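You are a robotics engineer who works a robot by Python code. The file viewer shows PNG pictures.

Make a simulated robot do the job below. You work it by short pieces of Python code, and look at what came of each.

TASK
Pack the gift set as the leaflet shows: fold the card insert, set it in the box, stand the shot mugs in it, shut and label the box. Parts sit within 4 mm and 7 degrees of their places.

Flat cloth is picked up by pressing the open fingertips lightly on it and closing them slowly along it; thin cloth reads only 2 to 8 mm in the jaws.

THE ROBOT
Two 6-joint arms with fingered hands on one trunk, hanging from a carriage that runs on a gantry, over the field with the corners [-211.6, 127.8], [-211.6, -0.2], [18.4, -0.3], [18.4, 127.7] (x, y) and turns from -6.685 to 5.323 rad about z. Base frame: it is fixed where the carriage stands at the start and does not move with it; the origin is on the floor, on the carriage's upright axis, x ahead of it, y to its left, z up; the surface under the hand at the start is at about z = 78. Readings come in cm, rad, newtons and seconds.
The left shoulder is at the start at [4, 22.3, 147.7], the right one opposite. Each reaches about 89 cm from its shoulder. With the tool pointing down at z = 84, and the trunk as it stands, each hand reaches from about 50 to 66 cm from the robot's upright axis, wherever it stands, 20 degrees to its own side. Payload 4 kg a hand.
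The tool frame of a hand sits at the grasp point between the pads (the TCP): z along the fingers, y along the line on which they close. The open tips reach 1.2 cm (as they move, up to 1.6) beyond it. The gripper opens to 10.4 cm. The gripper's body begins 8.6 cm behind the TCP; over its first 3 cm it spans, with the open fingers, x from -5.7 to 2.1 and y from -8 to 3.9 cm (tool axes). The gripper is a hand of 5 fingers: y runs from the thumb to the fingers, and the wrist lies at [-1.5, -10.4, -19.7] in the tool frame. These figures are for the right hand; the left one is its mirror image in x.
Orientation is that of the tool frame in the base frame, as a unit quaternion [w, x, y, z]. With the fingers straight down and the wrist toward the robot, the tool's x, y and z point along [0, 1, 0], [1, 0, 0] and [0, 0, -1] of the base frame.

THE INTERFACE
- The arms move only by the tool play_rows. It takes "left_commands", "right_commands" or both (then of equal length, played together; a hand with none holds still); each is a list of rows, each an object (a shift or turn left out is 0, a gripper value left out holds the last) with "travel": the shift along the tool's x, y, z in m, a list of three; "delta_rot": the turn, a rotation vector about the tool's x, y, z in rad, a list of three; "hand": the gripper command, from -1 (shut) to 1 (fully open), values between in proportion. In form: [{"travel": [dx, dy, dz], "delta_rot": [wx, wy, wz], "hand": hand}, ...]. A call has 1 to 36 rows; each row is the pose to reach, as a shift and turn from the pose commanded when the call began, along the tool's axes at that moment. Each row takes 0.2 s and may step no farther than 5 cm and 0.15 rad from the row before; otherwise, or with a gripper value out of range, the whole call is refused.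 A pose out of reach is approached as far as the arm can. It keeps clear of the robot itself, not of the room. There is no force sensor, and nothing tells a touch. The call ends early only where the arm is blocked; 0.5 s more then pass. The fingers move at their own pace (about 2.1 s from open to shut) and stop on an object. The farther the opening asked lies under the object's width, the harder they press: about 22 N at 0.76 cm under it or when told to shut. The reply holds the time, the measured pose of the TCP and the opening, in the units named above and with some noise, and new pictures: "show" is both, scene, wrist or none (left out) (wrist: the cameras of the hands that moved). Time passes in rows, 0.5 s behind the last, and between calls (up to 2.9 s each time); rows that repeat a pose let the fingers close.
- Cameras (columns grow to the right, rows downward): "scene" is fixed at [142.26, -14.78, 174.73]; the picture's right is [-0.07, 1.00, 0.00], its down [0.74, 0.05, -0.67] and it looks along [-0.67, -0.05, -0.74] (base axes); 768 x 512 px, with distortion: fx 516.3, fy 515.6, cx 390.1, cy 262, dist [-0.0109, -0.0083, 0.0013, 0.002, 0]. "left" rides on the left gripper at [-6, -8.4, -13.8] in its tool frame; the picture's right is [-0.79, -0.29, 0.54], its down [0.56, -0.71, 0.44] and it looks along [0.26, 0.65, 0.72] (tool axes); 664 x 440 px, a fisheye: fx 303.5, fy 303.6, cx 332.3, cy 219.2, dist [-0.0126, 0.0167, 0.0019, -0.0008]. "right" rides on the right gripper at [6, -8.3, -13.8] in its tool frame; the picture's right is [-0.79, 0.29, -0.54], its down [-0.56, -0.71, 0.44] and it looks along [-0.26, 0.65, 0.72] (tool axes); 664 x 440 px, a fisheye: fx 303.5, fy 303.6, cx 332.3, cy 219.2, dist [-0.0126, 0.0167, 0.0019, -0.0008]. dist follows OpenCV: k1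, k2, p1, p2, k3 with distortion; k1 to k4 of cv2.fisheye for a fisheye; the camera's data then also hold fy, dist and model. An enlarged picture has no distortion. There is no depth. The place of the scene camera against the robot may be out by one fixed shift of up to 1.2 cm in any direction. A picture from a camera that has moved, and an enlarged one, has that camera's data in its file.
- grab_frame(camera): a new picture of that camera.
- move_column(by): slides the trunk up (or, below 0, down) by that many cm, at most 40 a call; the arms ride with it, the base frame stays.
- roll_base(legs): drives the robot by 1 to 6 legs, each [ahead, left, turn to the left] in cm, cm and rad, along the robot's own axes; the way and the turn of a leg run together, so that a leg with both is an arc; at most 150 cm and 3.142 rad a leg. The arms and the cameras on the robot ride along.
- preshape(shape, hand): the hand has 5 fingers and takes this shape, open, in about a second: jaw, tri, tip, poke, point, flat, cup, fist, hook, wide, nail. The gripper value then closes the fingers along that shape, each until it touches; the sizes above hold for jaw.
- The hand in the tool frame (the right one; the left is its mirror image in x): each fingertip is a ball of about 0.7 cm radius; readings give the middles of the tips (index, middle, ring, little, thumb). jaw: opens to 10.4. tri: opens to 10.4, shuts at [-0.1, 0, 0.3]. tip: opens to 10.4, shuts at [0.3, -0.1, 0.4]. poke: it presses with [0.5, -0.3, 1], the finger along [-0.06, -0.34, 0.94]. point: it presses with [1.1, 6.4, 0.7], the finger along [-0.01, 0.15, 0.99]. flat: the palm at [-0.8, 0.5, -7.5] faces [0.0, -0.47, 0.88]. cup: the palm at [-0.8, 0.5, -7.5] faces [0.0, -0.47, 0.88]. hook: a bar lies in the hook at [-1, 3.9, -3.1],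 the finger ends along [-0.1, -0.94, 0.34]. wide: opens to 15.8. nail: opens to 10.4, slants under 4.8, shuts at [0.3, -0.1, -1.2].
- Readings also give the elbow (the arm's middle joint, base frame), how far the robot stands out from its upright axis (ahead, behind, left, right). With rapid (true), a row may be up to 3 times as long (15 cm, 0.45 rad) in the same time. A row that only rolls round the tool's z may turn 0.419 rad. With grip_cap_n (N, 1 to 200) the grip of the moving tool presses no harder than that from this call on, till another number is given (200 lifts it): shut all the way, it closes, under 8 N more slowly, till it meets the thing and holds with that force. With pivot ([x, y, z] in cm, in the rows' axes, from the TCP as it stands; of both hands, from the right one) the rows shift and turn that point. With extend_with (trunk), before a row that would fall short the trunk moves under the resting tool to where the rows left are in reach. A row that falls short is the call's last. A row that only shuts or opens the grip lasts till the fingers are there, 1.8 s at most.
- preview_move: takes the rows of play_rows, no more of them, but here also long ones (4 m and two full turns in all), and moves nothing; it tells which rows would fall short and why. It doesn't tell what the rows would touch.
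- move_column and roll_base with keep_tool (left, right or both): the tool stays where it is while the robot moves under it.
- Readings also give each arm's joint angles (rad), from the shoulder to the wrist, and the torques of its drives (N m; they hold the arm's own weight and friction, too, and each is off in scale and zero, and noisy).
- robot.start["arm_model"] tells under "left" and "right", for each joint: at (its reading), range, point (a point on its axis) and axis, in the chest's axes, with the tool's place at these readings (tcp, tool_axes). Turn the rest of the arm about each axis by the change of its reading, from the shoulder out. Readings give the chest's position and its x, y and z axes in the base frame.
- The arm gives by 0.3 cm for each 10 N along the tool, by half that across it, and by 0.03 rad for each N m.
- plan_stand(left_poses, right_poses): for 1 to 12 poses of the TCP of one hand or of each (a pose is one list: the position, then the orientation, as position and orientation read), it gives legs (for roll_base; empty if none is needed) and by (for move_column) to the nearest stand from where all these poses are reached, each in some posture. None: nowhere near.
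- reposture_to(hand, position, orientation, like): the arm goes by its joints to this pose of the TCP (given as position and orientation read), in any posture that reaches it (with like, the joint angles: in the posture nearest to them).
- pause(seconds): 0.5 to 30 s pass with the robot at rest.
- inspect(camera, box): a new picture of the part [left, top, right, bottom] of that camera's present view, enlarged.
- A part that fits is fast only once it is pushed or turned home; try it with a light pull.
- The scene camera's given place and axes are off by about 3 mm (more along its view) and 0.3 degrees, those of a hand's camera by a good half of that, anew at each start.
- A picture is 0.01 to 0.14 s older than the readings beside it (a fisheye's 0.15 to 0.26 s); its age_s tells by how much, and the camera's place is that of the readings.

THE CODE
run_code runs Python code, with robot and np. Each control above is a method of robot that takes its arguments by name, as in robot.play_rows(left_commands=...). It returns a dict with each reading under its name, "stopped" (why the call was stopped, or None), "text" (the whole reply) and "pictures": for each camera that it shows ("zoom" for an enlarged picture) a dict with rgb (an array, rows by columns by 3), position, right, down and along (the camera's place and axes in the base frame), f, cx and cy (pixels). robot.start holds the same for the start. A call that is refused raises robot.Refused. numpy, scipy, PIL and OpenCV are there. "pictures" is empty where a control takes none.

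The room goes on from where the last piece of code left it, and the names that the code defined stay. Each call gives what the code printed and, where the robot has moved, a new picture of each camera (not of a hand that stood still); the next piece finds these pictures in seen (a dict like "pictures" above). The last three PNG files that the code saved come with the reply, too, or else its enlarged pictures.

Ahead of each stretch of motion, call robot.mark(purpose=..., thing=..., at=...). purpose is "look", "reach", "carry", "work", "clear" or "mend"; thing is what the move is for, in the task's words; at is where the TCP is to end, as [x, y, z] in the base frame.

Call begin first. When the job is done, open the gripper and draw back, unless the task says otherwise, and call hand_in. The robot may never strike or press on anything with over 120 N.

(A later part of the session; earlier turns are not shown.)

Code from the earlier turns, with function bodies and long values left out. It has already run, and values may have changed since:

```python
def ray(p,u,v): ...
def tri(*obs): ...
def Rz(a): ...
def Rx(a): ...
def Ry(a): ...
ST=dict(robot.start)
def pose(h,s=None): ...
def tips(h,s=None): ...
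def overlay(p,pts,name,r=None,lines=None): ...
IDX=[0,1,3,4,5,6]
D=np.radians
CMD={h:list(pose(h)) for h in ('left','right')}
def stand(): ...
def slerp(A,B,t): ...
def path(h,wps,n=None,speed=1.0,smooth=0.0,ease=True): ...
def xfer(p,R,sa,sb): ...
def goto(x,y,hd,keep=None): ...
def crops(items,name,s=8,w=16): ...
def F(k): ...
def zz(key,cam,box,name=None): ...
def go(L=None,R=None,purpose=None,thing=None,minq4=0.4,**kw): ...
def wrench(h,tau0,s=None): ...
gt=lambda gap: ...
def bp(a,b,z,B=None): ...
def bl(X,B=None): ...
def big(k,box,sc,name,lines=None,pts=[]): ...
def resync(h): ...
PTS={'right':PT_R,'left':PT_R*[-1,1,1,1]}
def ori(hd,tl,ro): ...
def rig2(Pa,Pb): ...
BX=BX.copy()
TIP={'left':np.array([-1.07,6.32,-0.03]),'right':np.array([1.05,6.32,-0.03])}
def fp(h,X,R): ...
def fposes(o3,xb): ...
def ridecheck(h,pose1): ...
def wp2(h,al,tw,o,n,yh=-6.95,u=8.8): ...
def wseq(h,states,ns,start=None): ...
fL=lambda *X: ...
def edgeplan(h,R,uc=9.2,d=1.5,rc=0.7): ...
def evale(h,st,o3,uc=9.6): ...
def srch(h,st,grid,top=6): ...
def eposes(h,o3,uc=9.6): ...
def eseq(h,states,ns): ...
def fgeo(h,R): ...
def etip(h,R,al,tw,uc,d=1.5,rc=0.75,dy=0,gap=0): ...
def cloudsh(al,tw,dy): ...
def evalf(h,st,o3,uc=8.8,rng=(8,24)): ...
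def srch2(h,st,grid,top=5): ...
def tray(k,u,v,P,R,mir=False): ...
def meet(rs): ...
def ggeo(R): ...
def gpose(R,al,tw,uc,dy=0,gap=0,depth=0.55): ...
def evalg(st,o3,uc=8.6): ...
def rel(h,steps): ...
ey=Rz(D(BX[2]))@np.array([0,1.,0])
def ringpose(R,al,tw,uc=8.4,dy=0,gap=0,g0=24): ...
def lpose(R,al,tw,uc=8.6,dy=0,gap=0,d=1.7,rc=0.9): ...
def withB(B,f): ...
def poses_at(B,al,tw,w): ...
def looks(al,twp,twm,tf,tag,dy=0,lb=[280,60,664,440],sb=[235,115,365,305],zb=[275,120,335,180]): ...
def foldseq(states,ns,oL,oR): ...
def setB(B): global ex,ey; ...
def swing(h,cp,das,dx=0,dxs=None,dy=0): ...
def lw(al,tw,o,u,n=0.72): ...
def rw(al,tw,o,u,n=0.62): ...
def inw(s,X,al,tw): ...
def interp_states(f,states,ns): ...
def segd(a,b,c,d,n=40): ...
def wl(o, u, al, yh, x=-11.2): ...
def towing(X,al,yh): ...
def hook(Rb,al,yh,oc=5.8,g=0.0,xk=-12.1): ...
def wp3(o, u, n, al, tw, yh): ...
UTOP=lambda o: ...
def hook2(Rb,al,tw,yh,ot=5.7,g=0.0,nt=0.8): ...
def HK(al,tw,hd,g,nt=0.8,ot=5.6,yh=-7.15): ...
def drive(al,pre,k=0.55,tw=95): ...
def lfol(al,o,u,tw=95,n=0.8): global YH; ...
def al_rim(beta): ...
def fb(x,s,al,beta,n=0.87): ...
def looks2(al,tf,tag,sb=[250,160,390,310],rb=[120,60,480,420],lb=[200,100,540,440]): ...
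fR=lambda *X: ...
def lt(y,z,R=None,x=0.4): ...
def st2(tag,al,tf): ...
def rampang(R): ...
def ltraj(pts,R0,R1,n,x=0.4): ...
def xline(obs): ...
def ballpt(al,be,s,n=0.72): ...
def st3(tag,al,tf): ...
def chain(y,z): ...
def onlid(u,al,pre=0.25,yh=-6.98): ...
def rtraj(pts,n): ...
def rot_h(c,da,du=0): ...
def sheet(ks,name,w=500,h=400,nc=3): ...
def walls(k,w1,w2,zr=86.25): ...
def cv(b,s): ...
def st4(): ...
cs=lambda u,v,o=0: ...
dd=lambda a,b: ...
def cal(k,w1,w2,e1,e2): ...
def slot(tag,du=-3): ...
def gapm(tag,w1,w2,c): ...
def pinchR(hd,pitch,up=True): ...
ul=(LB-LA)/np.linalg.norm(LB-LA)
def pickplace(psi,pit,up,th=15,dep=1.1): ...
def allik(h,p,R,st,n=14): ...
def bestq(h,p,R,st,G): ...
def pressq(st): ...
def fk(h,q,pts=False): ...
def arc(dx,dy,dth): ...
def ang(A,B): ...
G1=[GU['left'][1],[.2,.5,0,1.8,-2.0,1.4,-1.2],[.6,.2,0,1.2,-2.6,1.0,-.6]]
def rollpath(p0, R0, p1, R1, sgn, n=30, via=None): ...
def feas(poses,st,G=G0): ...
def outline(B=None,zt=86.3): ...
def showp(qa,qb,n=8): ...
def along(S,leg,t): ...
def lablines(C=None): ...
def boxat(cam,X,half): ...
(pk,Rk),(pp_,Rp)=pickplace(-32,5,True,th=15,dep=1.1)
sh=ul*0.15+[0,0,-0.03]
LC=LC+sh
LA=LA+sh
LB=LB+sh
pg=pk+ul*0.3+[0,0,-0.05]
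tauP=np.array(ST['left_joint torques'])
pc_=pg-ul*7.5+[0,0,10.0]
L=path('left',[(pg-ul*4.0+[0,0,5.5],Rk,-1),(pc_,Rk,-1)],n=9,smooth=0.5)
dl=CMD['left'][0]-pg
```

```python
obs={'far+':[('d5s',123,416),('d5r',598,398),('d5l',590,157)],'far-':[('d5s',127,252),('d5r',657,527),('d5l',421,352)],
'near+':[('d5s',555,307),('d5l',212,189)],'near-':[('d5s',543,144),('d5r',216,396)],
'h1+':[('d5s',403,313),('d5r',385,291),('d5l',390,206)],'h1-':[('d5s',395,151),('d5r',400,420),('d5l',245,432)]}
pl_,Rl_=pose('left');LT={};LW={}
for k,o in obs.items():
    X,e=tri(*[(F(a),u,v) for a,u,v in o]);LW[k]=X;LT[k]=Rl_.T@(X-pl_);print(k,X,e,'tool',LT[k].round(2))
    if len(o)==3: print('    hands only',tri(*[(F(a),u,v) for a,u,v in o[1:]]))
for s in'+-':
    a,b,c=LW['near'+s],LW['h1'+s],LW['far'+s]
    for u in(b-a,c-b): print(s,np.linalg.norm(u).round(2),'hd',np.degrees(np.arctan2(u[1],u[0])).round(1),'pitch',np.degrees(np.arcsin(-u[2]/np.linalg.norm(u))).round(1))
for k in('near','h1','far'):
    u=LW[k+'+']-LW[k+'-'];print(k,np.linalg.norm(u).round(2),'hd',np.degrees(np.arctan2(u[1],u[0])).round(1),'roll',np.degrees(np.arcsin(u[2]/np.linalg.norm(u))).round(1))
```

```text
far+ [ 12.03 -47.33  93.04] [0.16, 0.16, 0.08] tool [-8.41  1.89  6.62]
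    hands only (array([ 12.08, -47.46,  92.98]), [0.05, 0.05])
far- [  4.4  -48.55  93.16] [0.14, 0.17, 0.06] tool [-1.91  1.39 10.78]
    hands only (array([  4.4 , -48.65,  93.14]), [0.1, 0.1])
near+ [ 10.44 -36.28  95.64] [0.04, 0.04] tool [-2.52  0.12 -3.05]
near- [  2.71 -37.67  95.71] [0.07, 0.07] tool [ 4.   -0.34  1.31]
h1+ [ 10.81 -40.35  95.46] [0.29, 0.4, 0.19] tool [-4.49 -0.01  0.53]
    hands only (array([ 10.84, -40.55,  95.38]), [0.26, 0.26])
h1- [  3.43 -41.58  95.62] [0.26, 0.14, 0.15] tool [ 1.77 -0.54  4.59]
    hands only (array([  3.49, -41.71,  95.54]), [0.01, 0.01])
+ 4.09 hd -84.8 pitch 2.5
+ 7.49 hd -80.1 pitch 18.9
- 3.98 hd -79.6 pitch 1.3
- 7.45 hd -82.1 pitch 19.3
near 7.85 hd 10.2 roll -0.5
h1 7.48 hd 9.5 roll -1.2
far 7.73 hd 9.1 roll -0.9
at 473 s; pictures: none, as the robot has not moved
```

```python
def ontool(k,u,v,x,P=(pl_,Rl_)):
    c=F(k);d=P[1].T@ray(c,u,v);o=P[1].T@(c['position']-P[0]);return (o+d*(x-o[0])/d[0]).round(2)
print('mid DIP cap',ontool('d5r',207,414,1.75),'PIP cap',ontool('d5r',116,428,1.8),'low edge',ontool('d5r',207,440,1.7),ontool('d5r',124,453,1.7))
print('idx DIP cap',ontool('d5s',600,338,-1.45),'low',ontool('d5s',612,372,-1.4),ontool('d5s',700,415,-1.6),ontool('d5s',750,440,-1.7))
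print('ring/little knuckles',ontool('d5r',45,378,5.0),ontool('d5r',40,405,5.0))
# label frame in the tool: origin = middle of near edge, e1 along near segment, e2 lateral, e3 up
hd_=-80.7;near=(LW['near+']+LW['near-'])/2;far_=(LW['far+']+LW['far-'])/2
Rlab=Rz(D(hd_))@Ry(D(1.7))@Rx(D(-0.9))
print('check far',near+Rlab@[3.8,0,0]+Rz(D(hd_))@Ry(D(19.1))@[7.58,0,0],far_, 'lat',Rlab[:,1])
o_t=Rl_.T@(near-pl_);R_t=Rl_.T@Rlab
def handpose(al,h1y,h1z,x=0.0,yaw=0.0,B=None):
    # pose of the TCP for the near segment pitched al deg, hinge 1 at box (x,h1y,h1z)
    B=BX if B is None else B
    Rw=Rz(D(B[2]-90+yaw))@Ry(D(al));nr=bp(x,h1y,h1z,B)-Rw@[3.8,0,0];R=Rw@R_t.T
    return nr-R@o_t,R
ZL=86.3
for al in (15,22,28):
    p,R=handpose(al,-5.72+3.8+3.8*np.cos(D(26)),ZL+0.1+1.67)
    FJ=np.array([[-.56,.28,.35],[.94,.44,.3],[-.6,1.35,-1.3],[1,1.45,-1.3],[-.8,2.2,-3.6],[1,2.3,-3.7]])
    print(al,p.round(2));print(bl(p+FJ@R.T).round(2))
    for st in ((18,1,D(-57),135.0),(18,1,D(-54),135.0),(18,1,D(-60),135.0),(16,1,D(-57),135.0)):
        m,q,P=bestq('left',p,R,st,G1);print('  ',np.round(st,2),round(m,2),None if q is None else q.round(2),pressq(st))
```

```text
mid DIP cap [ 1.75  1.82 -0.21] PIP cap [ 1.8   3.46 -2.67] low edge [ 1.7   2.6  -0.18] [ 1.7   4.19 -2.49]
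idx DIP cap [-1.45  1.39 -3.5 ] low [-1.4   2.31 -3.69] [-1.6   2.89 -6.31] [-1.7   3.24 -7.77]
ring/little knuckles [ 5.    0.52 -2.08] [ 5.    1.28 -2.22]
check far [  8.34634598 -47.7919652   93.0819566 ] [  8.215 -47.94   93.1  ] lat [ 0.98665867  0.16204374 -0.0157004 ]
15 [ 56.48 -36.42  88.62]
[[ 0.46  3.62 88.19]
 [-0.76  4.51 88.22]
 [ 1.45  5.23 87.64]
 [ 0.12  6.11 87.72]
 [ 2.92  7.19 87.47]
 [ 1.47  8.26 87.6 ]]
   [ 18.     1.    -0.99 135.  ] 0.47 [ 0.2   0.2   0.    1.41 -2.33  1.4  -1.08] (np.float64(0.44), 0, 30, 15)
   [ 18.     1.    -0.94 135.  ] 0.41 [ 0.24  0.14  0.    1.37 -2.39  1.43 -1.12] (np.float64(0.54), 0, 30, 15)
   [ 18.     1.    -1.05 135.  ] 0.52 [ 0.16  0.27  0.    1.44 -2.28  1.37 -1.04] (np.float64(0.31), 0, 30, 15)
   [ 16.     1.    -0.99 135.  ] 0.5 [ 0.23  0.23  0.    1.35 -2.3   1.4  -1.11] (np.float64(0.3), 0, 30, 15)
22 [ 56.49 -36.51  88.93]
[[ 0.46  3.59 88.45]
 [-0.76  4.47 88.58]
 [ 1.45  5.25 88.1 ]
 [ 0.12  6.12 88.29]
 [ 2.92  7.22 88.16]
 [ 1.47  8.27 88.43]]
   [ 18.     1.    -0.99 135.  ] 0.38 [ 0.26  0.19  0.    1.4  -2.42  1.54 -1.  ] (np.float64(0.44), 0, 30, 15)
   [ 18.     1.    -0.94 135.  ] 0.32 [ 0.3   0.12  0.    1.36 -2.48  1.56 -1.04] (np.float64(0.54), 0, 30, 15)
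   [ 18.     1.    -1.05 135.  ] 0.44 [ 0.22  0.25  0.    1.44 -2.36  1.51 -0.96] (np.float64(0.31), 0, 30, 15)
   [ 16.     1.    -0.99 135.  ] 0.41 [ 0.29  0.22  0.    1.35 -2.39  1.53 -1.02] (np.float64(0.3), 0, 30, 15)
28 [ 56.5  -36.61  89.19]
[[ 0.46  3.54 88.66]
 [-0.76  4.4  88.89]
 [ 1.45  5.23 88.49]
 [ 0.12  6.07 88.77]
 [ 2.92  7.18 88.76]
 [ 1.47  8.2  89.13]]
   [ 18.     1.    -0.99 135.  ] 0.3 [ 0.32  0.16  0.    1.38 -2.49  1.65 -0.94] (np.float64(0.44), 0, 30, 15)
   [ 18.     1.    -0.94 135.  ] 0.25 [ 0.35  0.1   0.    1.34 -2.55  1.66 -0.98] (np.float64(0.54), 0, 30, 15)
   [ 18.     1.    -1.05 135.  ] 0.32 [ 0.28  0.23  0.    1.42 -2.43  1.63 -0.9 ] (np.float64(0.31), 0, 30, 15)
   [ 16.     1.    -0.99 135.  ] 0.31 [ 0.35  0.2   0.    1.32 -2.47  1.64 -0.97] (np.float64(0.3), 0, 30, 15)
at 473 s; pictures: none, as the robot has not moved
```

```python
def tt(*o,P=(pl_,Rl_)):
    X,e=tri(*[(F(a),u,v) for a,u,v in o]);return (P[1].T@(X-P[0])).round(2),e
print('idx PIP cap',tt(('d5s',600,338),('d5l',121,149)))
print('thumb IP cap',tt(('d5s',533,193),('d5l',208,352)))
big('d5r',[0,230,330,480],3,'o1.png',pts=list(tips('left')))
zz('d6s','scene',[335,90,365,115],'o2.png')
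```

```text
idx PIP cap (array([-1.49,  1.44, -3.6 ]), [0.1, 0.1])
thumb IP cap (array([-0.86, -1.75, -1.72]), [0.14, 0.14])
at 473 s; pictures: o1.png, o2.png
```

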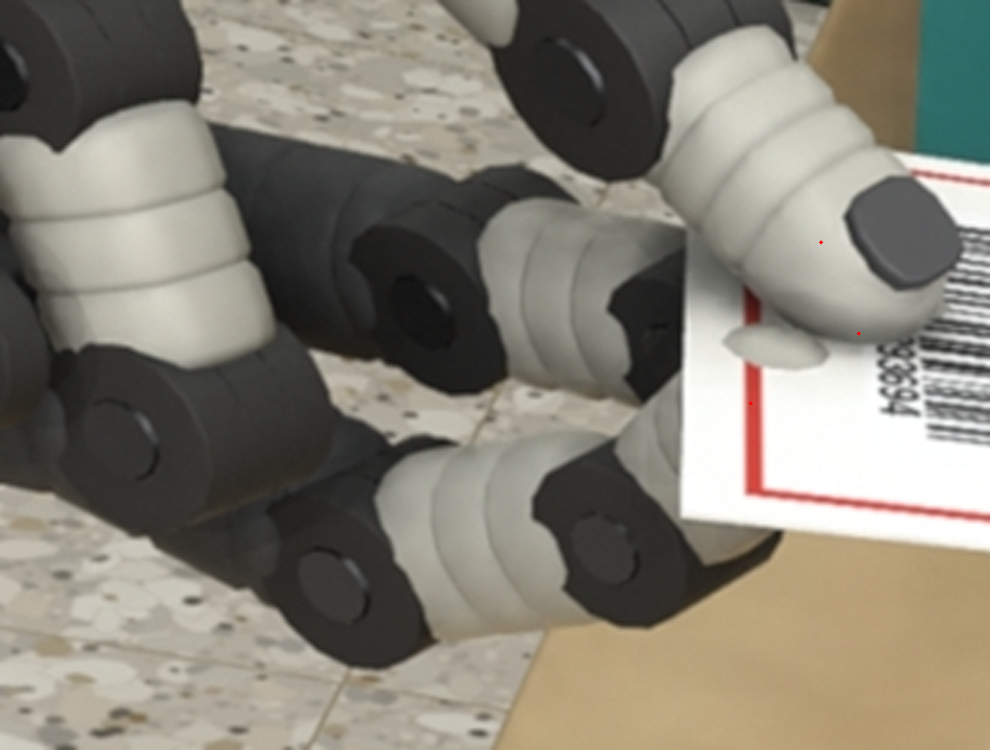

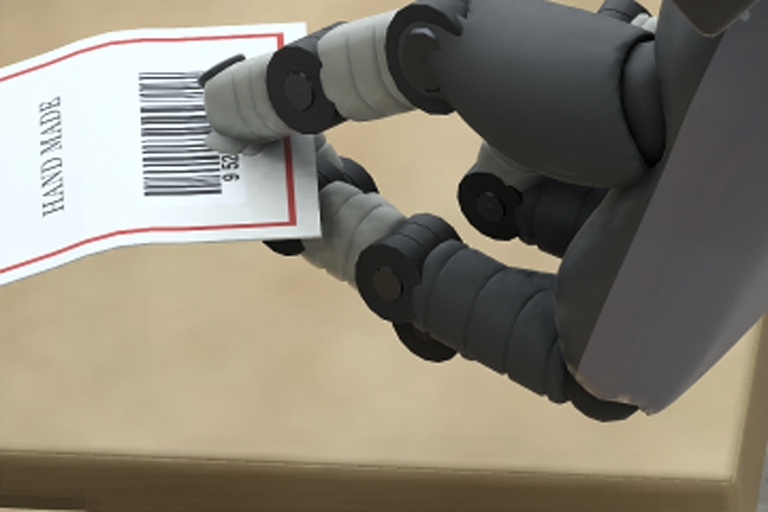

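```python
def labpose(h1z,al=30,yfar=-5.72,x=0.0,yaw=0.0):
    # far edge resting on the lid at yfar; hinge-1 height h1z over the lid; spring model of the two hinges
    from scipy.optimize import brentq
    f=lambda g: np.sin((D(al+8)+2*g)/3)+np.sin(g)-h1z/3.79
    g=brentq(f,-0.5,1.2);b=(D(al+8)+2*g)/3
    if g<0: g=0;b=np.arcsin(h1z/3.79)
    return handpose(al,yfar+3.79*(np.cos(b)+np.cos(g)),ZL+0.08+h1z,x,yaw),np.degrees([b,g])
(pF,RF),bg=labpose(1.7);print(pF,bg)
FJ=np.array([[-.56,.28,.35],[.94,.44,.3],[-.6,1.1,-1.4],[1,1.82,-0.5],[-.7,1.44,-3.6],[1,3.4,-2.7],[1,4,-7]]);print(bl(pF+FJ@RF.T).round(2))
GR0=[[.7,0,0,1.2,.8,-1.5,-.7]]
res=[]
for cz in (135,):
  for x in (16,18):
    for y in (0.5,3):
      for hd in (-54,-57,-60,-63):
        st=(x,y,D(hd),cz);m,q=feas([(pF,RF),(pF+ey*6+[0,0,2],RF),(pF+[0,0,4],RF)],st,G1[:1])
        best=(-9,)
        for o in ((0,30,15),(-10,25,10),(10,25,22),(10,35,22),(0,40,15),(20,30,25)):
            R=ori(*o);mm=min(bestq('right',fp('right',bp(0,yy,86.6),R)[0],R,st,GR0)[0] for yy in(-4,4))
            if mm>best[0]: best=(round(mm,2),o)
        res.append((round(min(m,best[0]),2),round(m,2),best,x,y,hd,None if q is None else q[IDX].round(2).tolist()))
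res.sort(key=lambda r:-r[0])
for r_ in res[:8]: print(r_)
```

```text
[ 56.48767344 -36.50934351  89.2859495 ] [18.00843576  8.01265364]
[[ 0.46  3.66 88.74]
 [-0.76  4.51 89.  ]
 [ 1.49  5.29 88.89]
 [-0.29  5.83 88.24]
 [ 2.79  6.94 89.64]
 [ 1.    8.2  87.97]
 [ 3.37 11.48 89.53]]
(np.float64(0.07), np.float64(0.15), (np.float64(0.07), (0, 40, 15)), 18, 0.5, -54, [0.38, 0.11, 1.44, -2.55, 1.8, -0.9])
(np.float64(0.06), np.float64(0.17), (np.float64(0.06), (0, 40, 15)), 18, 3, -54, [0.44, 0.07, 1.36, -2.59, 1.78, -0.92])
(np.float64(0.02), np.float64(0.16), (np.float64(0.02), (0, 40, 15)), 16, 0.5, -54, [0.41, 0.14, 1.39, -2.52, 1.79, -0.92])
(np.float64(-0.02), np.float64(0.18), (np.float64(-0.02), (0, 30, 15)), 16, 3, -54, [0.47, 0.1, 1.3, -2.57, 1.77, -0.94])
(np.float64(-0.06), np.float64(0.16), (np.float64(-0.06), (0, 40, 15)), 18, 0.5, -57, [0.34, 0.18, 1.48, -2.48, 1.79, -0.86])
(np.float64(-0.11), np.float64(0.18), (np.float64(-0.11), (0, 30, 15)), 18, 3, -57, [0.4, 0.14, 1.4, -2.53, 1.77, -0.87])
(np.float64(-0.14), np.float64(0.19), (np.float64(-0.14), (0, 30, 15)), 16, 3, -57, [0.44, 0.17, 1.34, -2.5, 1.76, -0.9])
(np.float64(-0.23), np.float64(0.2), (np.float64(-0.23), (0, 30, 15)), 18, 3, -60, [0.37, 0.2, 1.44, -2.47, 1.75, -0.83])
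at 473 s; pictures: none, as the robot has not moved
```

```python
(pF,RF),bg=labpose(1.8,al=28);print(pF,bg);print(bl(pF+FJ@RF.T).round(2))
for st in ((18,1,D(-55),135.0),(18,1,D(-52),135.0)):
    print(st,feas([(pF,RF),(pF+ey*6+[0,0,2],RF),(pF+[0,0,4],RF)],st,G1[:1]))
    res=[]
    for hd in(-20,0,20,40):
        for tl in(10,20,30,40):
            for ro in(-10,5,20,35):
                R=ori(hd,tl,ro);o=[bestq('right',fp('right',bp(0,yy,86.6),R)[0],R,st,GR0) for yy in(-4,0,4)]
                ms=[round(x[0],2) for x in o]
                if min(ms)>0: res.append((min(ms),ms,(hd,tl,ro),o[2][1][IDX].round(2).tolist()))
    res.sort(key=lambda r:-r[0])
    for r_ in res[:7]: print('  ',r_)
print(PTS)
```

```text
[ 56.48544736 -36.48643443  89.30191164] [18.2234665   9.33519975]
[[ 0.46  3.66 88.77]
 [-0.76  4.52 89.  ]
 [ 1.49  5.3  88.86]
 [-0.29  5.82 88.19]
 [ 2.79  6.97 89.55]
 [ 1.    8.17 87.84]
 [ 3.37 11.51 89.29]]
(18, 1, np.float64(-0.9599310885968813), 135.0) (np.float64(0.18825403811977748), array([ 0.36030257,  0.13315393,  0.        ,  1.45439021, -2.51411372,
        1.76174596, -0.90195756]))
   (np.float64(0.05), [np.float64(0.24), np.float64(0.41), np.float64(0.05)], (-20, 40, 35), [0.21, -0.17, 1.15, 1.39, -1.01, -1.29])
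   (np.float64(0.04), [np.float64(0.34), np.float64(0.41), np.float64(0.04)], (20, 40, -10), [0.25, -0.19, 1.22, 1.19, -1.09, -1.7])
(18, 1, np.float64(-0.9075712110370514), 135.0) (np.float64(0.17409457118758165), array([ 0.39184623,  0.06740635,  0.        ,  1.41455358, -2.57615002,
        1.77590543, -0.94740128]))
   (np.float64(0.21), [np.float64(0.21), np.float64(0.54), np.float64(0.3)], (20, 30, 5), [0.37, -0.15, 1.18, 1.02, -1.29, -1.39])
   (np.float64(0.17), [np.float64(0.37), np.float64(0.52), np.float64(0.17)], (-20, 40, 35), [0.17, -0.13, 1.21, 1.42, -0.98, -1.26])
   (np.float64(0.17), [np.float64(0.45), np.float64(0.54), np.float64(0.17)], (20, 40, -10), [0.22, -0.14, 1.28, 1.22, -1.07, -1.67])
   (np.float64(0.16), [np.float64(0.16), np.float64(0.51), np.float64(0.22)], (0, 10, 35), [0.43, -0.19, 1.16, 0.81, -1.45, -0.72])
   (np.float64(0.14), [np.float64(0.14), np.float64(0.5), np.float64(0.36)], (0, 40, 20), [0.28, -0.11, 1.14, 1.32, -1.12, -1.37])
   (np.float64(0.12), [np.float64(0.12), np.float64(0.5), np.float64(0.21)], (40, 20, -10), [0.46, -0.21, 1.15, 0.81, -1.42, -1.61])
   (np.float64(0.11), [np.float64(0.48), np.float64(0.48), np.float64(0.11)], (0, 30, 20), [0.25, -0.17, 1.3, 1.03, -1.18, -1.12])
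{'right': array([[  1.07 ,   6.3  ,   0.   ,   0.7  ],
       [  1.08 ,   6.15 ,  -1.   ,   0.75 ],
       [  1.1  ,   6.   ,  -2.   ,   0.85 ],
       [  1.1  ,   5.7  ,  -3.3  ,   0.85 ],
       [  1.2  ,   5.2  ,  -4.4  ,   1.   ],
       [  1.1  ,   4.2  ,  -6.6  ,   1.   ],
       [  1.1  ,   3.   ,  -8.6  ,   1.1  ],
       [ -1.2  ,   2.3  ,  -3.05 ,   0.95 ],
       [ -1.05 ,  -0.4  ,  -3.7  ,   0.9  ],
       [ -1.1  ,   2.55 ,  -5.525,   0.95 ],
       [ -3.   ,   1.55 ,  -3.45 ,   0.95 ],
       [ -2.8  ,  -0.9  ,  -4.3  ,   0.9  ],
       [ -3.1  ,   2.025,  -5.725,   0.95 ],
       [ -4.8  ,   0.85 ,  -4.35 ,   0.95 ],
       [ -4.5  ,  -1.1  ,  -5.1  ,   0.9  ],
       [ -4.95 ,   1.275,  -6.275,   0.95 ],
       [  1.87 ,   3.09 ,  -2.71 ,   0.72 ],
       [  1.5  ,   0.8  ,  -2.6  ,   1.05 ],
       [  1.1  ,  -1.7  ,  -4.   ,   1.3  ],
       [  0.   ,  -3.3  ,  -7.   ,   2.2  ],
       [  0.5  ,   1.5  ,  -9.5  ,   1.8  ],
       [  0.5  ,  -1.5  , -12.   ,   2.3  ],
       [ -2.   ,   1.5  ,  -9.5  ,   1.8  ],
       [ -2.   ,  -1.5  , -12.   ,   2.3  ],
       [ -4.   ,   1.5  ,  -9.5  ,   1.8  ],
       [ -4.   ,  -1.5  , -12.   ,   2.3  ],
       [ -1.   ,  -5.   , -14.5  ,   4.   ],
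       [ -1.   , -10.   , -21.   ,   5.   ],
       [  6.5  ,  -9.   , -15.   ,   2.2  ],
       [  6.   , -12.   , -20.   ,   4.5  ]]), 'left': array([[ -1.15 ,   6.29 ,   0.   ,   0.7  ],
       [ -1.08 ,   6.15 ,  -1.   ,   0.75 ],
       [ -1.1  ,   6.   ,  -2.   ,   0.85 ],
       [ -1.1  ,   5.7  ,  -3.3  ,   0.85 ],
       [ -1.2  ,   5.2  ,  -4.4  ,   1.   ],
       [ -1.1  ,   4.2  ,  -6.6  ,   1.   ],
       [ -1.1  ,   3.   ,  -8.6  ,   1.1  ],
       [  1.2  ,   2.3  ,  -3.05 ,   0.95 ],
       [  1.05 ,  -0.4  ,  -3.7  ,   0.9  ],
       [  1.1  ,   2.55 ,  -5.525,   0.95 ],
       [  3.   ,   1.55 ,  -3.45 ,   0.95 ],
       [  2.8  ,  -0.9  ,  -4.3  ,   0.9  ],
       [  3.1  ,   2.025,  -5.725,   0.95 ],
       [  4.8  ,   0.85 ,  -4.35 ,   0.95 ],
       [  4.5  ,  -1.1  ,  -5.1  ,   0.9  ],
       [  4.95 ,   1.275,  -6.275,   0.95 ],
       [ -1.87 ,   3.09 ,  -2.71 ,   0.72 ],
       [ -1.5  ,   0.8  ,  -2.6  ,   1.05 ],
       [ -1.1  ,  -1.7  ,  -4.   ,   1.3  ],
       [ -0.   ,  -3.3  ,  -7.   ,   2.2  ],
       [ -0.5  ,   1.5  ,  -9.5  ,   1.8  ],
       [ -0.5  ,  -1.5  , -12.   ,   2.3  ],
       [  2.   ,   1.5  ,  -9.5  ,   1.8  ],
       [  2.   ,  -1.5  , -12.   ,   2.3  ],
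       [  4.   ,   1.5  ,  -9.5  ,   1.8  ],
       [  4.   ,  -1.5  , -12.   ,   2.3  ],
       [  1.   ,  -5.   , -14.5  ,   4.   ],
       [  1.   , -10.   , -21.   ,   5.   ],
       [ -6.5  ,  -9.   , -15.   ,   2.2  ],
       [ -6.   , -12.   , -20.   ,   4.5  ]])}
at 473 s; pictures: none, as the robot has not moved
```

```python
def rclear(R):
    S=PTS['right'];W=(S[:,:3]-TIP['right'])@R.T
    return (W[3:,2]-S[3:,3]+0.6).min()
for st in ((18,1,D(-55),135.0),(18,1,D(-52),135.0),(18,1,D(-49),135.0),(18,4,D(-52),135.0)):
    print(st,feas([(pF,RF),(pF+ey*6+[0,0,2],RF),(pF+[0,0,4],RF)],st,G1[:1]))
    res={-4:[],0:[],4:[]}
    for hd in(-30,-15,0,15,30):
        for tl in(0,8,16):
            for ro in(-10,5,20,35):
                R=ori(hd,tl,ro);c=rclear(R)
                if c<0.5: continue
                for yy in res:
                    m,q,P=bestq('right',fp('right',bp(0,yy,86.6),R)[0],R,st,GR0)
                    if q is not None: res[yy].append((round(float(m),2),(hd,tl,ro),round(float(c),1),q[IDX].round(2).tolist()))
    for yy in res:
        res[yy].sort(key=lambda r:-r[0]);print('  ',yy,res[yy][:3])
```

```text
(18, 1, np.float64(-0.9599310885968813), 135.0) (np.float64(0.18825403811977748), array([ 0.36030257,  0.13315393,  0.        ,  1.45439021, -2.51411372,
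        1.76174596, -0.90195756]))
   -4 [(0.43, (15, 16, 5), 0.5, [0.59, -0.19, 0.97, 0.73, -1.27, -1.24]), (0.32, (0, 8, 20), 0.8, [0.58, -0.22, 1.0, 0.63, -1.32, -0.85]), (0.24, (15, 8, 5), 1.4, [0.61, -0.25, 0.98, 0.54, -1.33, -1.14])]
   0 [(0.36, (15, 8, 20), 0.8, [0.69, -0.23, 0.81, 0.67, -1.43, -1.05]), (0.29, (30, 16, 5), 0.5, [0.72, -0.21, 0.74, 0.78, -1.39, -1.46]), (0.28, (30, 8, 5), 1.4, [0.71, -0.26, 0.82, 0.59, -1.43, -1.35])]
   4 [(0.09, (30, 16, 5), 0.5, [0.55, -0.27, 1.01, 0.7, -1.46, -1.38]), (0.06, (30, 0, 20), 1.5, [0.87, -0.31, 0.51, 0.52, -1.49, -1.18]), (-0.03, (15, 8, 20), 0.8, [0.54, -0.29, 1.05, 0.59, -1.5, -1.0])]
(18, 1, np.float64(-0.9075712110370514), 135.0) (np.float64(0.17409457118758165), array([ 0.39184623,  0.06740635,  0.        ,  1.41455358, -2.57615002,
        1.77590543, -0.94740128]))
   -4 [(0.56, (15, 16, 5), 0.5, [0.54, -0.15, 1.06, 0.76, -1.29, -1.2]), (0.46, (0, 8, 20), 0.8, [0.54, -0.17, 1.09, 0.66, -1.34, -0.81]), (0.38, (15, 8, 5), 1.4, [0.57, -0.2, 1.07, 0.57, -1.35, -1.11])]
   0 [(0.48, (15, 8, 20), 0.8, [0.63, -0.19, 0.93, 0.7, -1.46, -1.01]), (0.42, (30, 16, 5), 0.5, [0.65, -0.16, 0.87, 0.8, -1.42, -1.4]), (0.4, (30, 8, 5), 1.4, [0.65, -0.22, 0.93, 0.61, -1.47, -1.31])]
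   4 [(0.25, (30, 0, 20), 1.5, [0.78, -0.27, 0.7, 0.52, -1.57, -1.13]), (0.22, (30, 16, 5), 0.5, [0.51, -0.22, 1.1, 0.73, -1.47, -1.34]), (0.2, (30, 8, 20), 0.8, [0.78, -0.22, 0.65, 0.69, -1.53, -1.23])]
(18, 1, np.float64(-0.8552113334772214), 135.0) (np.float64(0.1554971177771889), array([ 0.40114916,  0.00469259,  0.        ,  1.27333798, -2.64450288,
        1.67980289, -1.04890662]))
   -4 [(0.66, (15, 16, 5), 0.5, [0.5, -0.1, 1.14, 0.79, -1.29, -1.16]), (0.6, (0, 8, 20), 0.8, [0.49, -0.12, 1.17, 0.69, -1.34, -0.77]), (0.53, (15, 8, 5), 1.4, [0.52, -0.15, 1.16, 0.6, -1.36, -1.07])]
   0 [(0.51, (30, 16, 5), 0.5, [0.6, -0.11, 0.98, 0.83, -1.44, -1.36]), (0.47, (15, 8, 20), 0.8, [0.58, -0.14, 1.03, 0.73, -1.48, -0.97]), (0.46, (30, 8, 5), 1.4, [0.6, -0.17, 1.03, 0.64, -1.49, -1.27])]
   4 [(0.36, (30, 8, 20), 0.8, [0.7, -0.18, 0.81, 0.71, -1.58, -1.18]), (0.35, (30, 16, 5), 0.5, [0.47, -0.17, 1.18, 0.76, -1.48, -1.3]), (0.33, (30, 0, 20), 1.5, [0.71, -0.23, 0.84, 0.55, -1.62, -1.09])]
(18, 4, np.float64(-0.9075712110370514), 135.0) (np.float64(0.16866411912929458), array([ 0.44456581,  0.02115716,  0.        ,  1.20609352, -2.63133588,
        1.63714215, -1.01948351]))
   -4 [(0.49, (30, 8, -10), 1.2, [0.66, -0.16, 0.94, 0.62, -1.29, -1.48]), (0.48, (0, 8, 20), 0.8, [0.63, -0.13, 0.93, 0.72, -1.3, -0.86]), (0.47, (15, 8, 5), 1.4, [0.67, -0.15, 0.92, 0.63, -1.31, -1.15])]
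   0 [(0.46, (15, 16, 5), 0.5, [0.5, -0.16, 1.12, 0.74, -1.3, -1.18]), (0.36, (0, 8, 20), 0.8, [0.5, -0.18, 1.15, 0.64, -1.35, -0.8]), (0.31, (30, 0, 5), 2.1, [0.78, -0.23, 0.76, 0.48, -1.44, -1.29])]
   4 [(0.5, (30, 16, 5), 0.5, [0.6, -0.17, 0.95, 0.78, -1.44, -1.38]), (0.41, (15, 8, 20), 0.8, [0.59, -0.2, 1.0, 0.68, -1.49, -0.99]), (0.3, (30, 8, 5), 1.4, [0.61, -0.23, 1.0, 0.59, -1.49, -1.3])]
at 473 s; pictures: none, as the robot has not moved
```

```python
S1=stand();P2=(17.9,2.0,D(-53),S1[3])
robot.mark(purpose='carry',thing='label',at=np.round(xfer(CMD['left'][0],Rk,S1,P2)[0],1).tolist())
r=goto(P2[0],P2[1],-53);resync('left');resync('right')
print(ST['left_fingertips'])
def labworld(P=None):
    p,R=pose('left') if P is None else P
    return {k:p+R@v for k,v in LT.items()}
def labl(W): return [[W[k] for k in('near+','h1+','far+','far-','h1-','near-','near+')]]
W=labworld();cW=(W['h1+']+W['h1-']+W['far+']+W['far-'])/4
for i,(cam,hf) in enumerate((('scene',60),('right',130),('left',130))):
    k='e0'+cam[0]+'_';zz(k,cam,boxat(cam,(cW+bp(0,0,86))/2,hf));overlay(F(k),[],'o%d.png'%(i+1),lines=labl(W)+outline()[:1])
```

```text
stand [ 18.02    2.2    -0.926 134.9  ] None
left pos [ 60.22 -24.78  95.61] err [0.17 0.01 0.03] rot err [ 0.001 -0.001  0.002] gap 0.0 
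   q [-0.197, 0.382, 0.0, 1.969, -2.396, 0.981, -0.496] tau [5.47, 4.85, -0.33, 6.49, 1.26, -0.77, -0.1] elb [46.67, 22.66, 103.14]
right pos [ 47.61 -41.96  96.26] err [ 0.2  -0.16 -0.12] rot err [-0.002 -0.001  0.001] gap 9.61 
   q [0.468, -0.173, 0.0, 1.531, 0.754, -1.703, -0.663] tau [16.02, -3.59, 0.01, 7.44, 0.37, 0.38, 0.08] elb [18.01, -25.19, 106.09]
left shift [-0.1  -0.1   0.03] vs meas [ 0.27  0.11 -0.  ]
right shift [ 0.   -0.09 -0.02] vs meas [ 0.2  -0.07 -0.1 ]
[[-0.56, 0.28, 0.35], [0.94, 0.44, 0.31], [2.64, -0.5, -6.59], [4.29, -0.78, -7.16], [0.0, -0.65, 0.22]]
at 476 s; pictures: scene, right, left, o1.png, o2.png, o3.png
```

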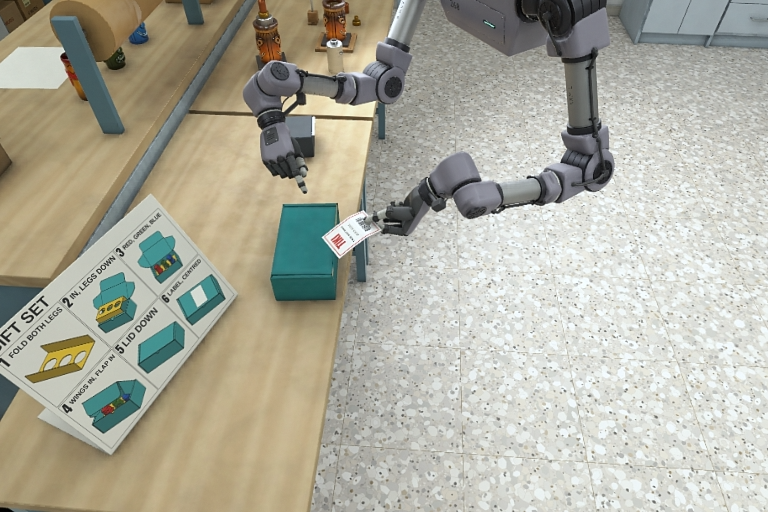

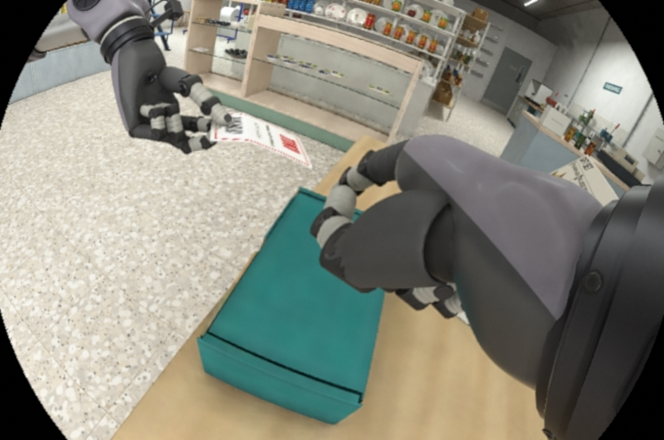

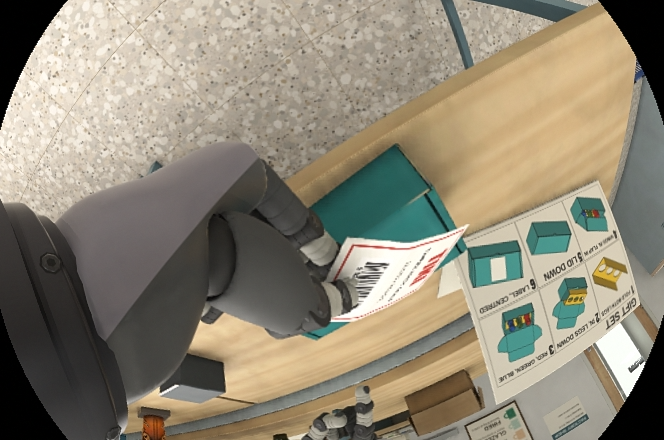

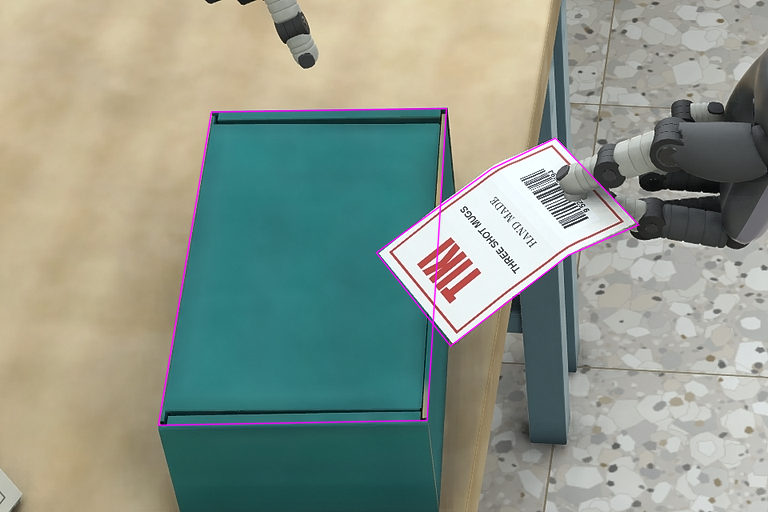

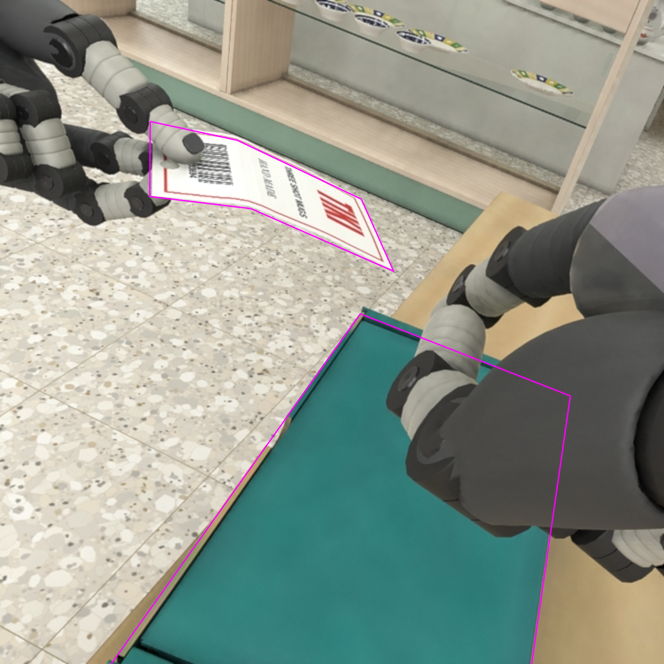

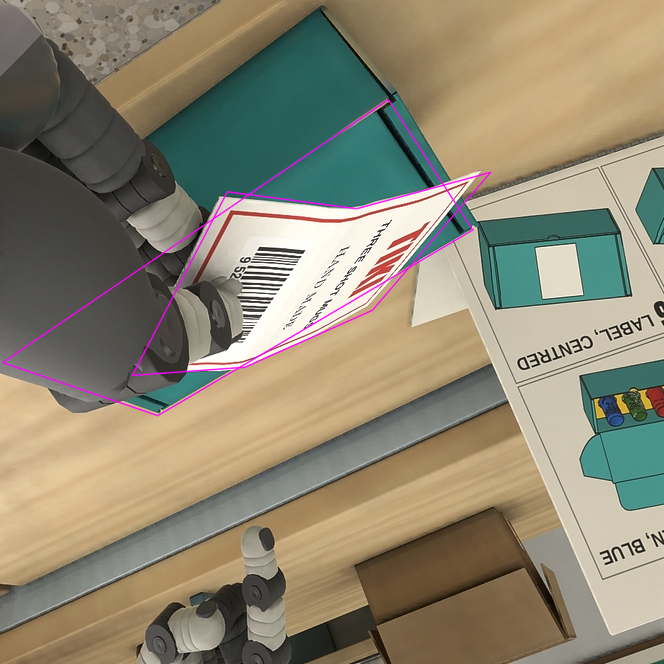

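```python
def freeang(al,c=0.142):
    b=D(al)+0.25;g=b+0.06
    for _ in range(20): b=D(al)+c*(1.5*np.cos(b)+0.5*np.cos(g));g=b+c*0.5*np.cos(g)
    return b,g
def hover(al,zf,yfar=-5.72,x=0.0,yaw=0.0):
    b,g=freeang(al);return handpose(al,yfar+3.79*(np.cos(b)+np.cos(g)),ZL+0.08+zf+3.79*(np.sin(b)+np.sin(g)),x,yaw)
pH,RH=hover(16,0.8,x=0.1);print(pH,np.degrees(freeang(16)));print(bl(pH+FJ@RH.T).round(2))
OR=ori(15,8,14);print(rclear(OR))
L=path('left',[(pH+ey*2+[0,0,2.0],slerp(CMD['left'][1],RH,0.8),-1),(pH,RH,-1)],n=13,smooth=0.5)
Rr_=path('right',[fR(-1.5,-5.5,92.5)],n=13)
r=go(L,Rr_,purpose='carry',thing='label')
print(ST['left_fingertips'])
zz('e1s_','scene',[270,205,350,275]);zz('e1r_','right',boxat('right',bp(0,0,88),100));zz('e1l_','left',boxat('left',bp(0,-2,87),110))
tgt=lambda: [[bp(a*3.8,b*5.7-0.02,ZL+.08) for a,b in((1,1),(1,-1),(-1,-1),(-1,1),(1,1))]]
for i,k in enumerate('srl'): overlay(F('e1'+k+'_'),[],'o%d.png'%(i+1),lines=tgt()+outline()[:1])
```

```text
[ 56.65374197 -37.18442455  91.750439  ] [29.96965222 33.36709897]
[[ 0.56  2.85 91.31]
 [-0.66  3.74 91.36]
 [ 1.59  4.47 91.06]
 [-0.19  4.84 90.3 ]
 [ 2.89  6.25 91.38]
 [ 1.1   7.07 89.46]
 [ 3.47 10.63 90.19]]
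1.3020126510252226
left pos [ 56.65 -37.12  91.7 ] err [-0.    0.06 -0.05] rot err [-0.005  0.001 -0.004] gap 0.0 
   q [0.318, 0.101, 0.0, 1.377, -2.44, 1.515, -1.075] tau [13.82, 0.15, -0.36, 6.32, 1.47, -0.16, -0.09] elb [49.17, 3.7, 103.34]
right pos [ 50.14 -48.66  91.3 ] err [ 0.13  0.08 -0.04] rot err [0.003 0.004 0.001] gap 9.61 
   q [0.735, -0.134, 0.0, 0.972, 0.696, -1.532, -1.002] tau [19.58, -3.11, -0.06, 7.98, 0.28, 0.16, 0.13] elb [21.55, -31.77, 111.52]
[[-0.56, 0.28, 0.35], [0.95, 0.34, 0.33], [2.64, -0.5, -6.59], [4.29, -0.78, -7.16], [0.0, -0.65, 0.22]]
at 479 s; pictures: scene, right, left, o1.png, o2.png, o3.png
```

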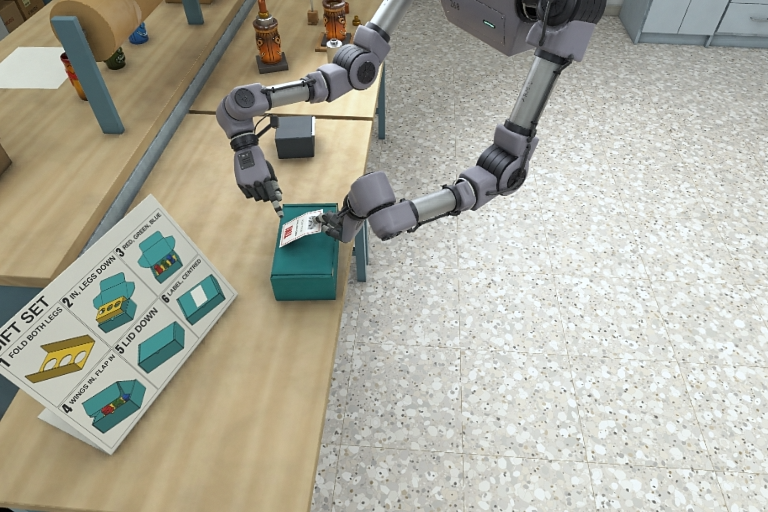

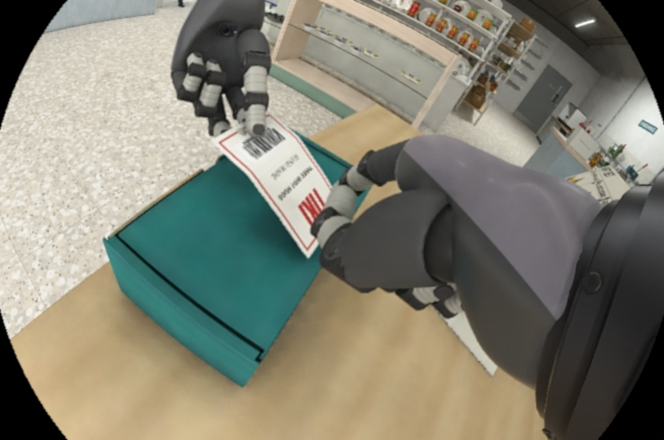

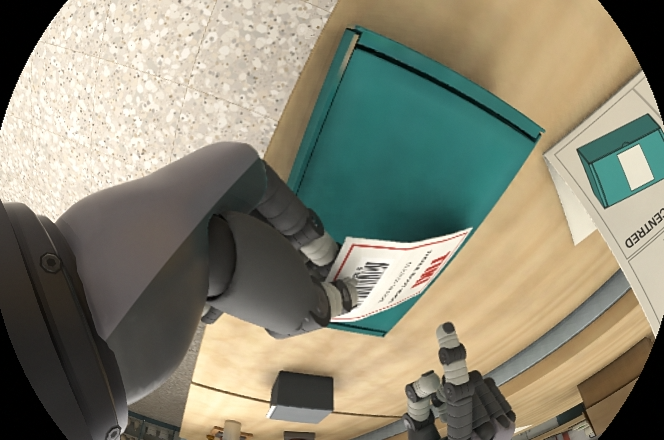

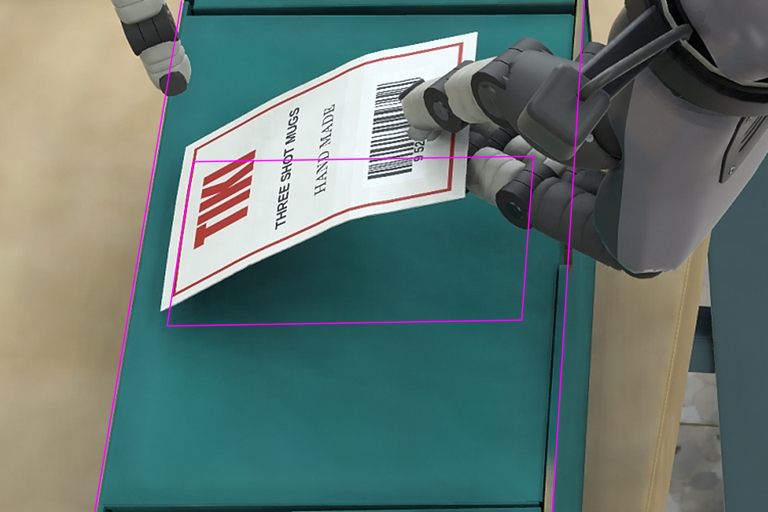

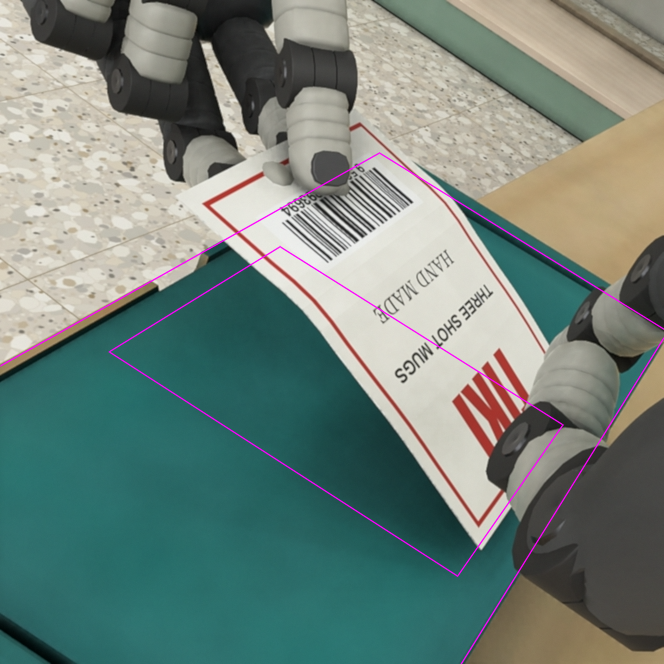

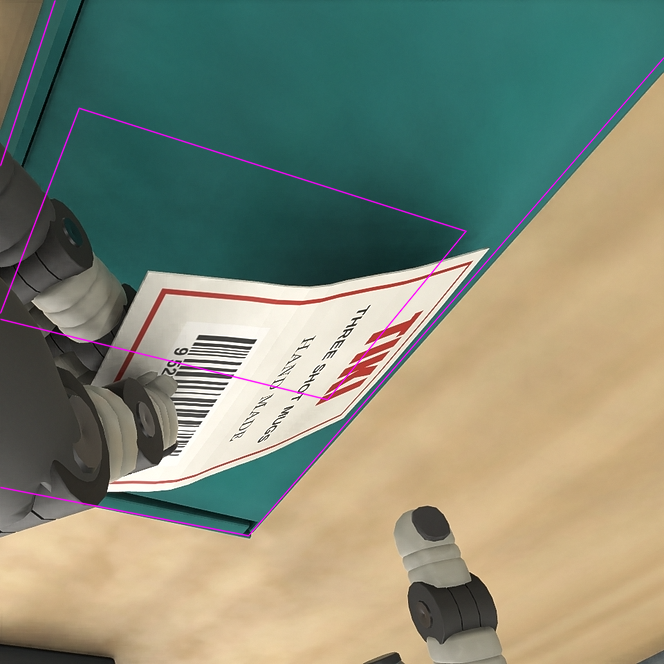

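```python
obs={'far+':[('e1s_',161,311),('e1l_',489,248)],'far-':[('e1s_',185,147),('e1r_',482,549),('e1l_',343,416)],
'near+':[('e1s_',465,197),('e1l_',148,271)],'near-':[('e1s_',477,32),('e1r_',176,198)]}
for k,o in obs.items():
    X,e=tri(*[(F(a),u,v) for a,u,v in o]);print(k,bl(X).round(2),e)
    if len(o)==3:
        for pr in((0,1),(0,2),(1,2)): X,e=tri(*[(F(o[i][0]),*o[i][1:]) for i in pr]);print('   ',pr,bl(X).round(2),e)
zz('e2s_','scene',[262,198,352,282]);zz('e2r_','right',[90,190,300,400]);zz('e2l_','left',[320,0,560,240])
lidl=lambda: [[bp(a*11.25,y_,ZL) for a,y_ in((1,6.85),(1,-6.9),(-1,-6.9),(-1,6.85),(1,6.85))]]
for i,k in enumerate('srl'): overlay(F('e2'+k+'_'),[],'o%d.png'%(i+1),lines=lidl())
```

```text
far+ [ 4.13 -5.72 87.45] [0.04, 0.04]
far- [-3.42 -5.85 87.37] [0.06, 0.08, 0.04]
    (0, 1) [-3.42 -5.86 87.4 ] [0.07, 0.07]
    (0, 2) [-3.39 -5.78 87.4 ] [0.02, 0.02]
    (1, 2) [-3.4  -5.87 87.35] [0.06, 0.06]
near+ [ 4.36  4.46 92.57] [0.06, 0.06]
near- [-3.52  4.32 92.21] [0.04, 0.04]
at 479 s; pictures: o1.png, o2.png, o3.png
```

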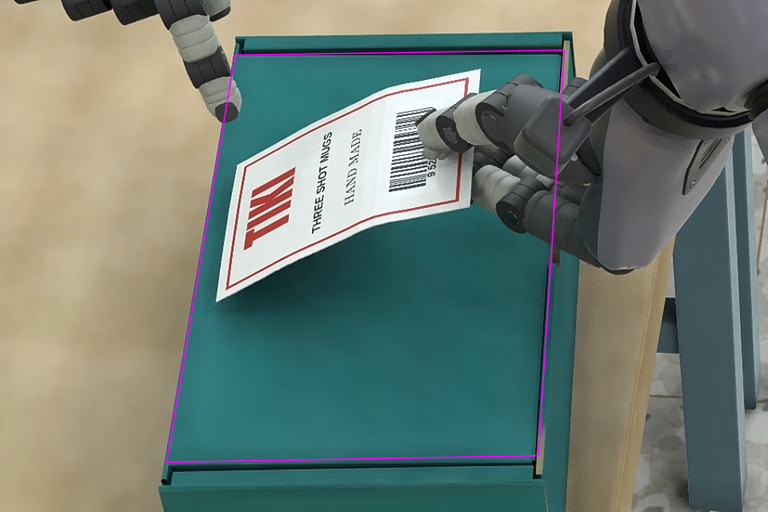

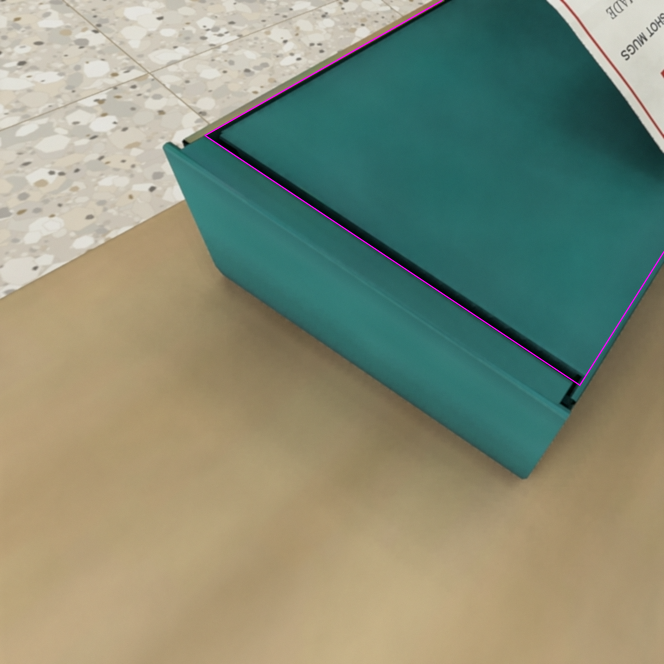

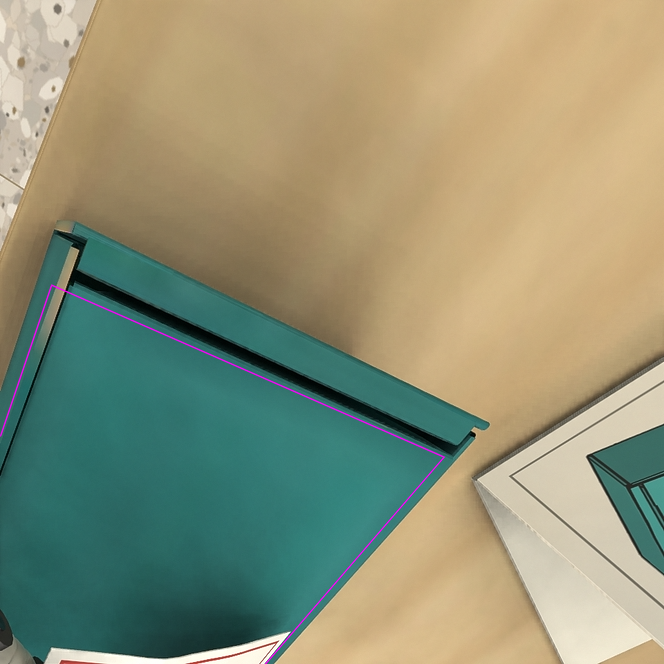

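```python
crops([('e2s_',534,457),('e2s_',166,464),('e2s_',560,54),('e2s_',233,56),('e2r_',221,129),('e2r_',586,378),('e2l_',73,283),('e2l_',455,455)],'o1.png',s=8,w=18)
```

```text
at 479 s; pictures: o1.png
```

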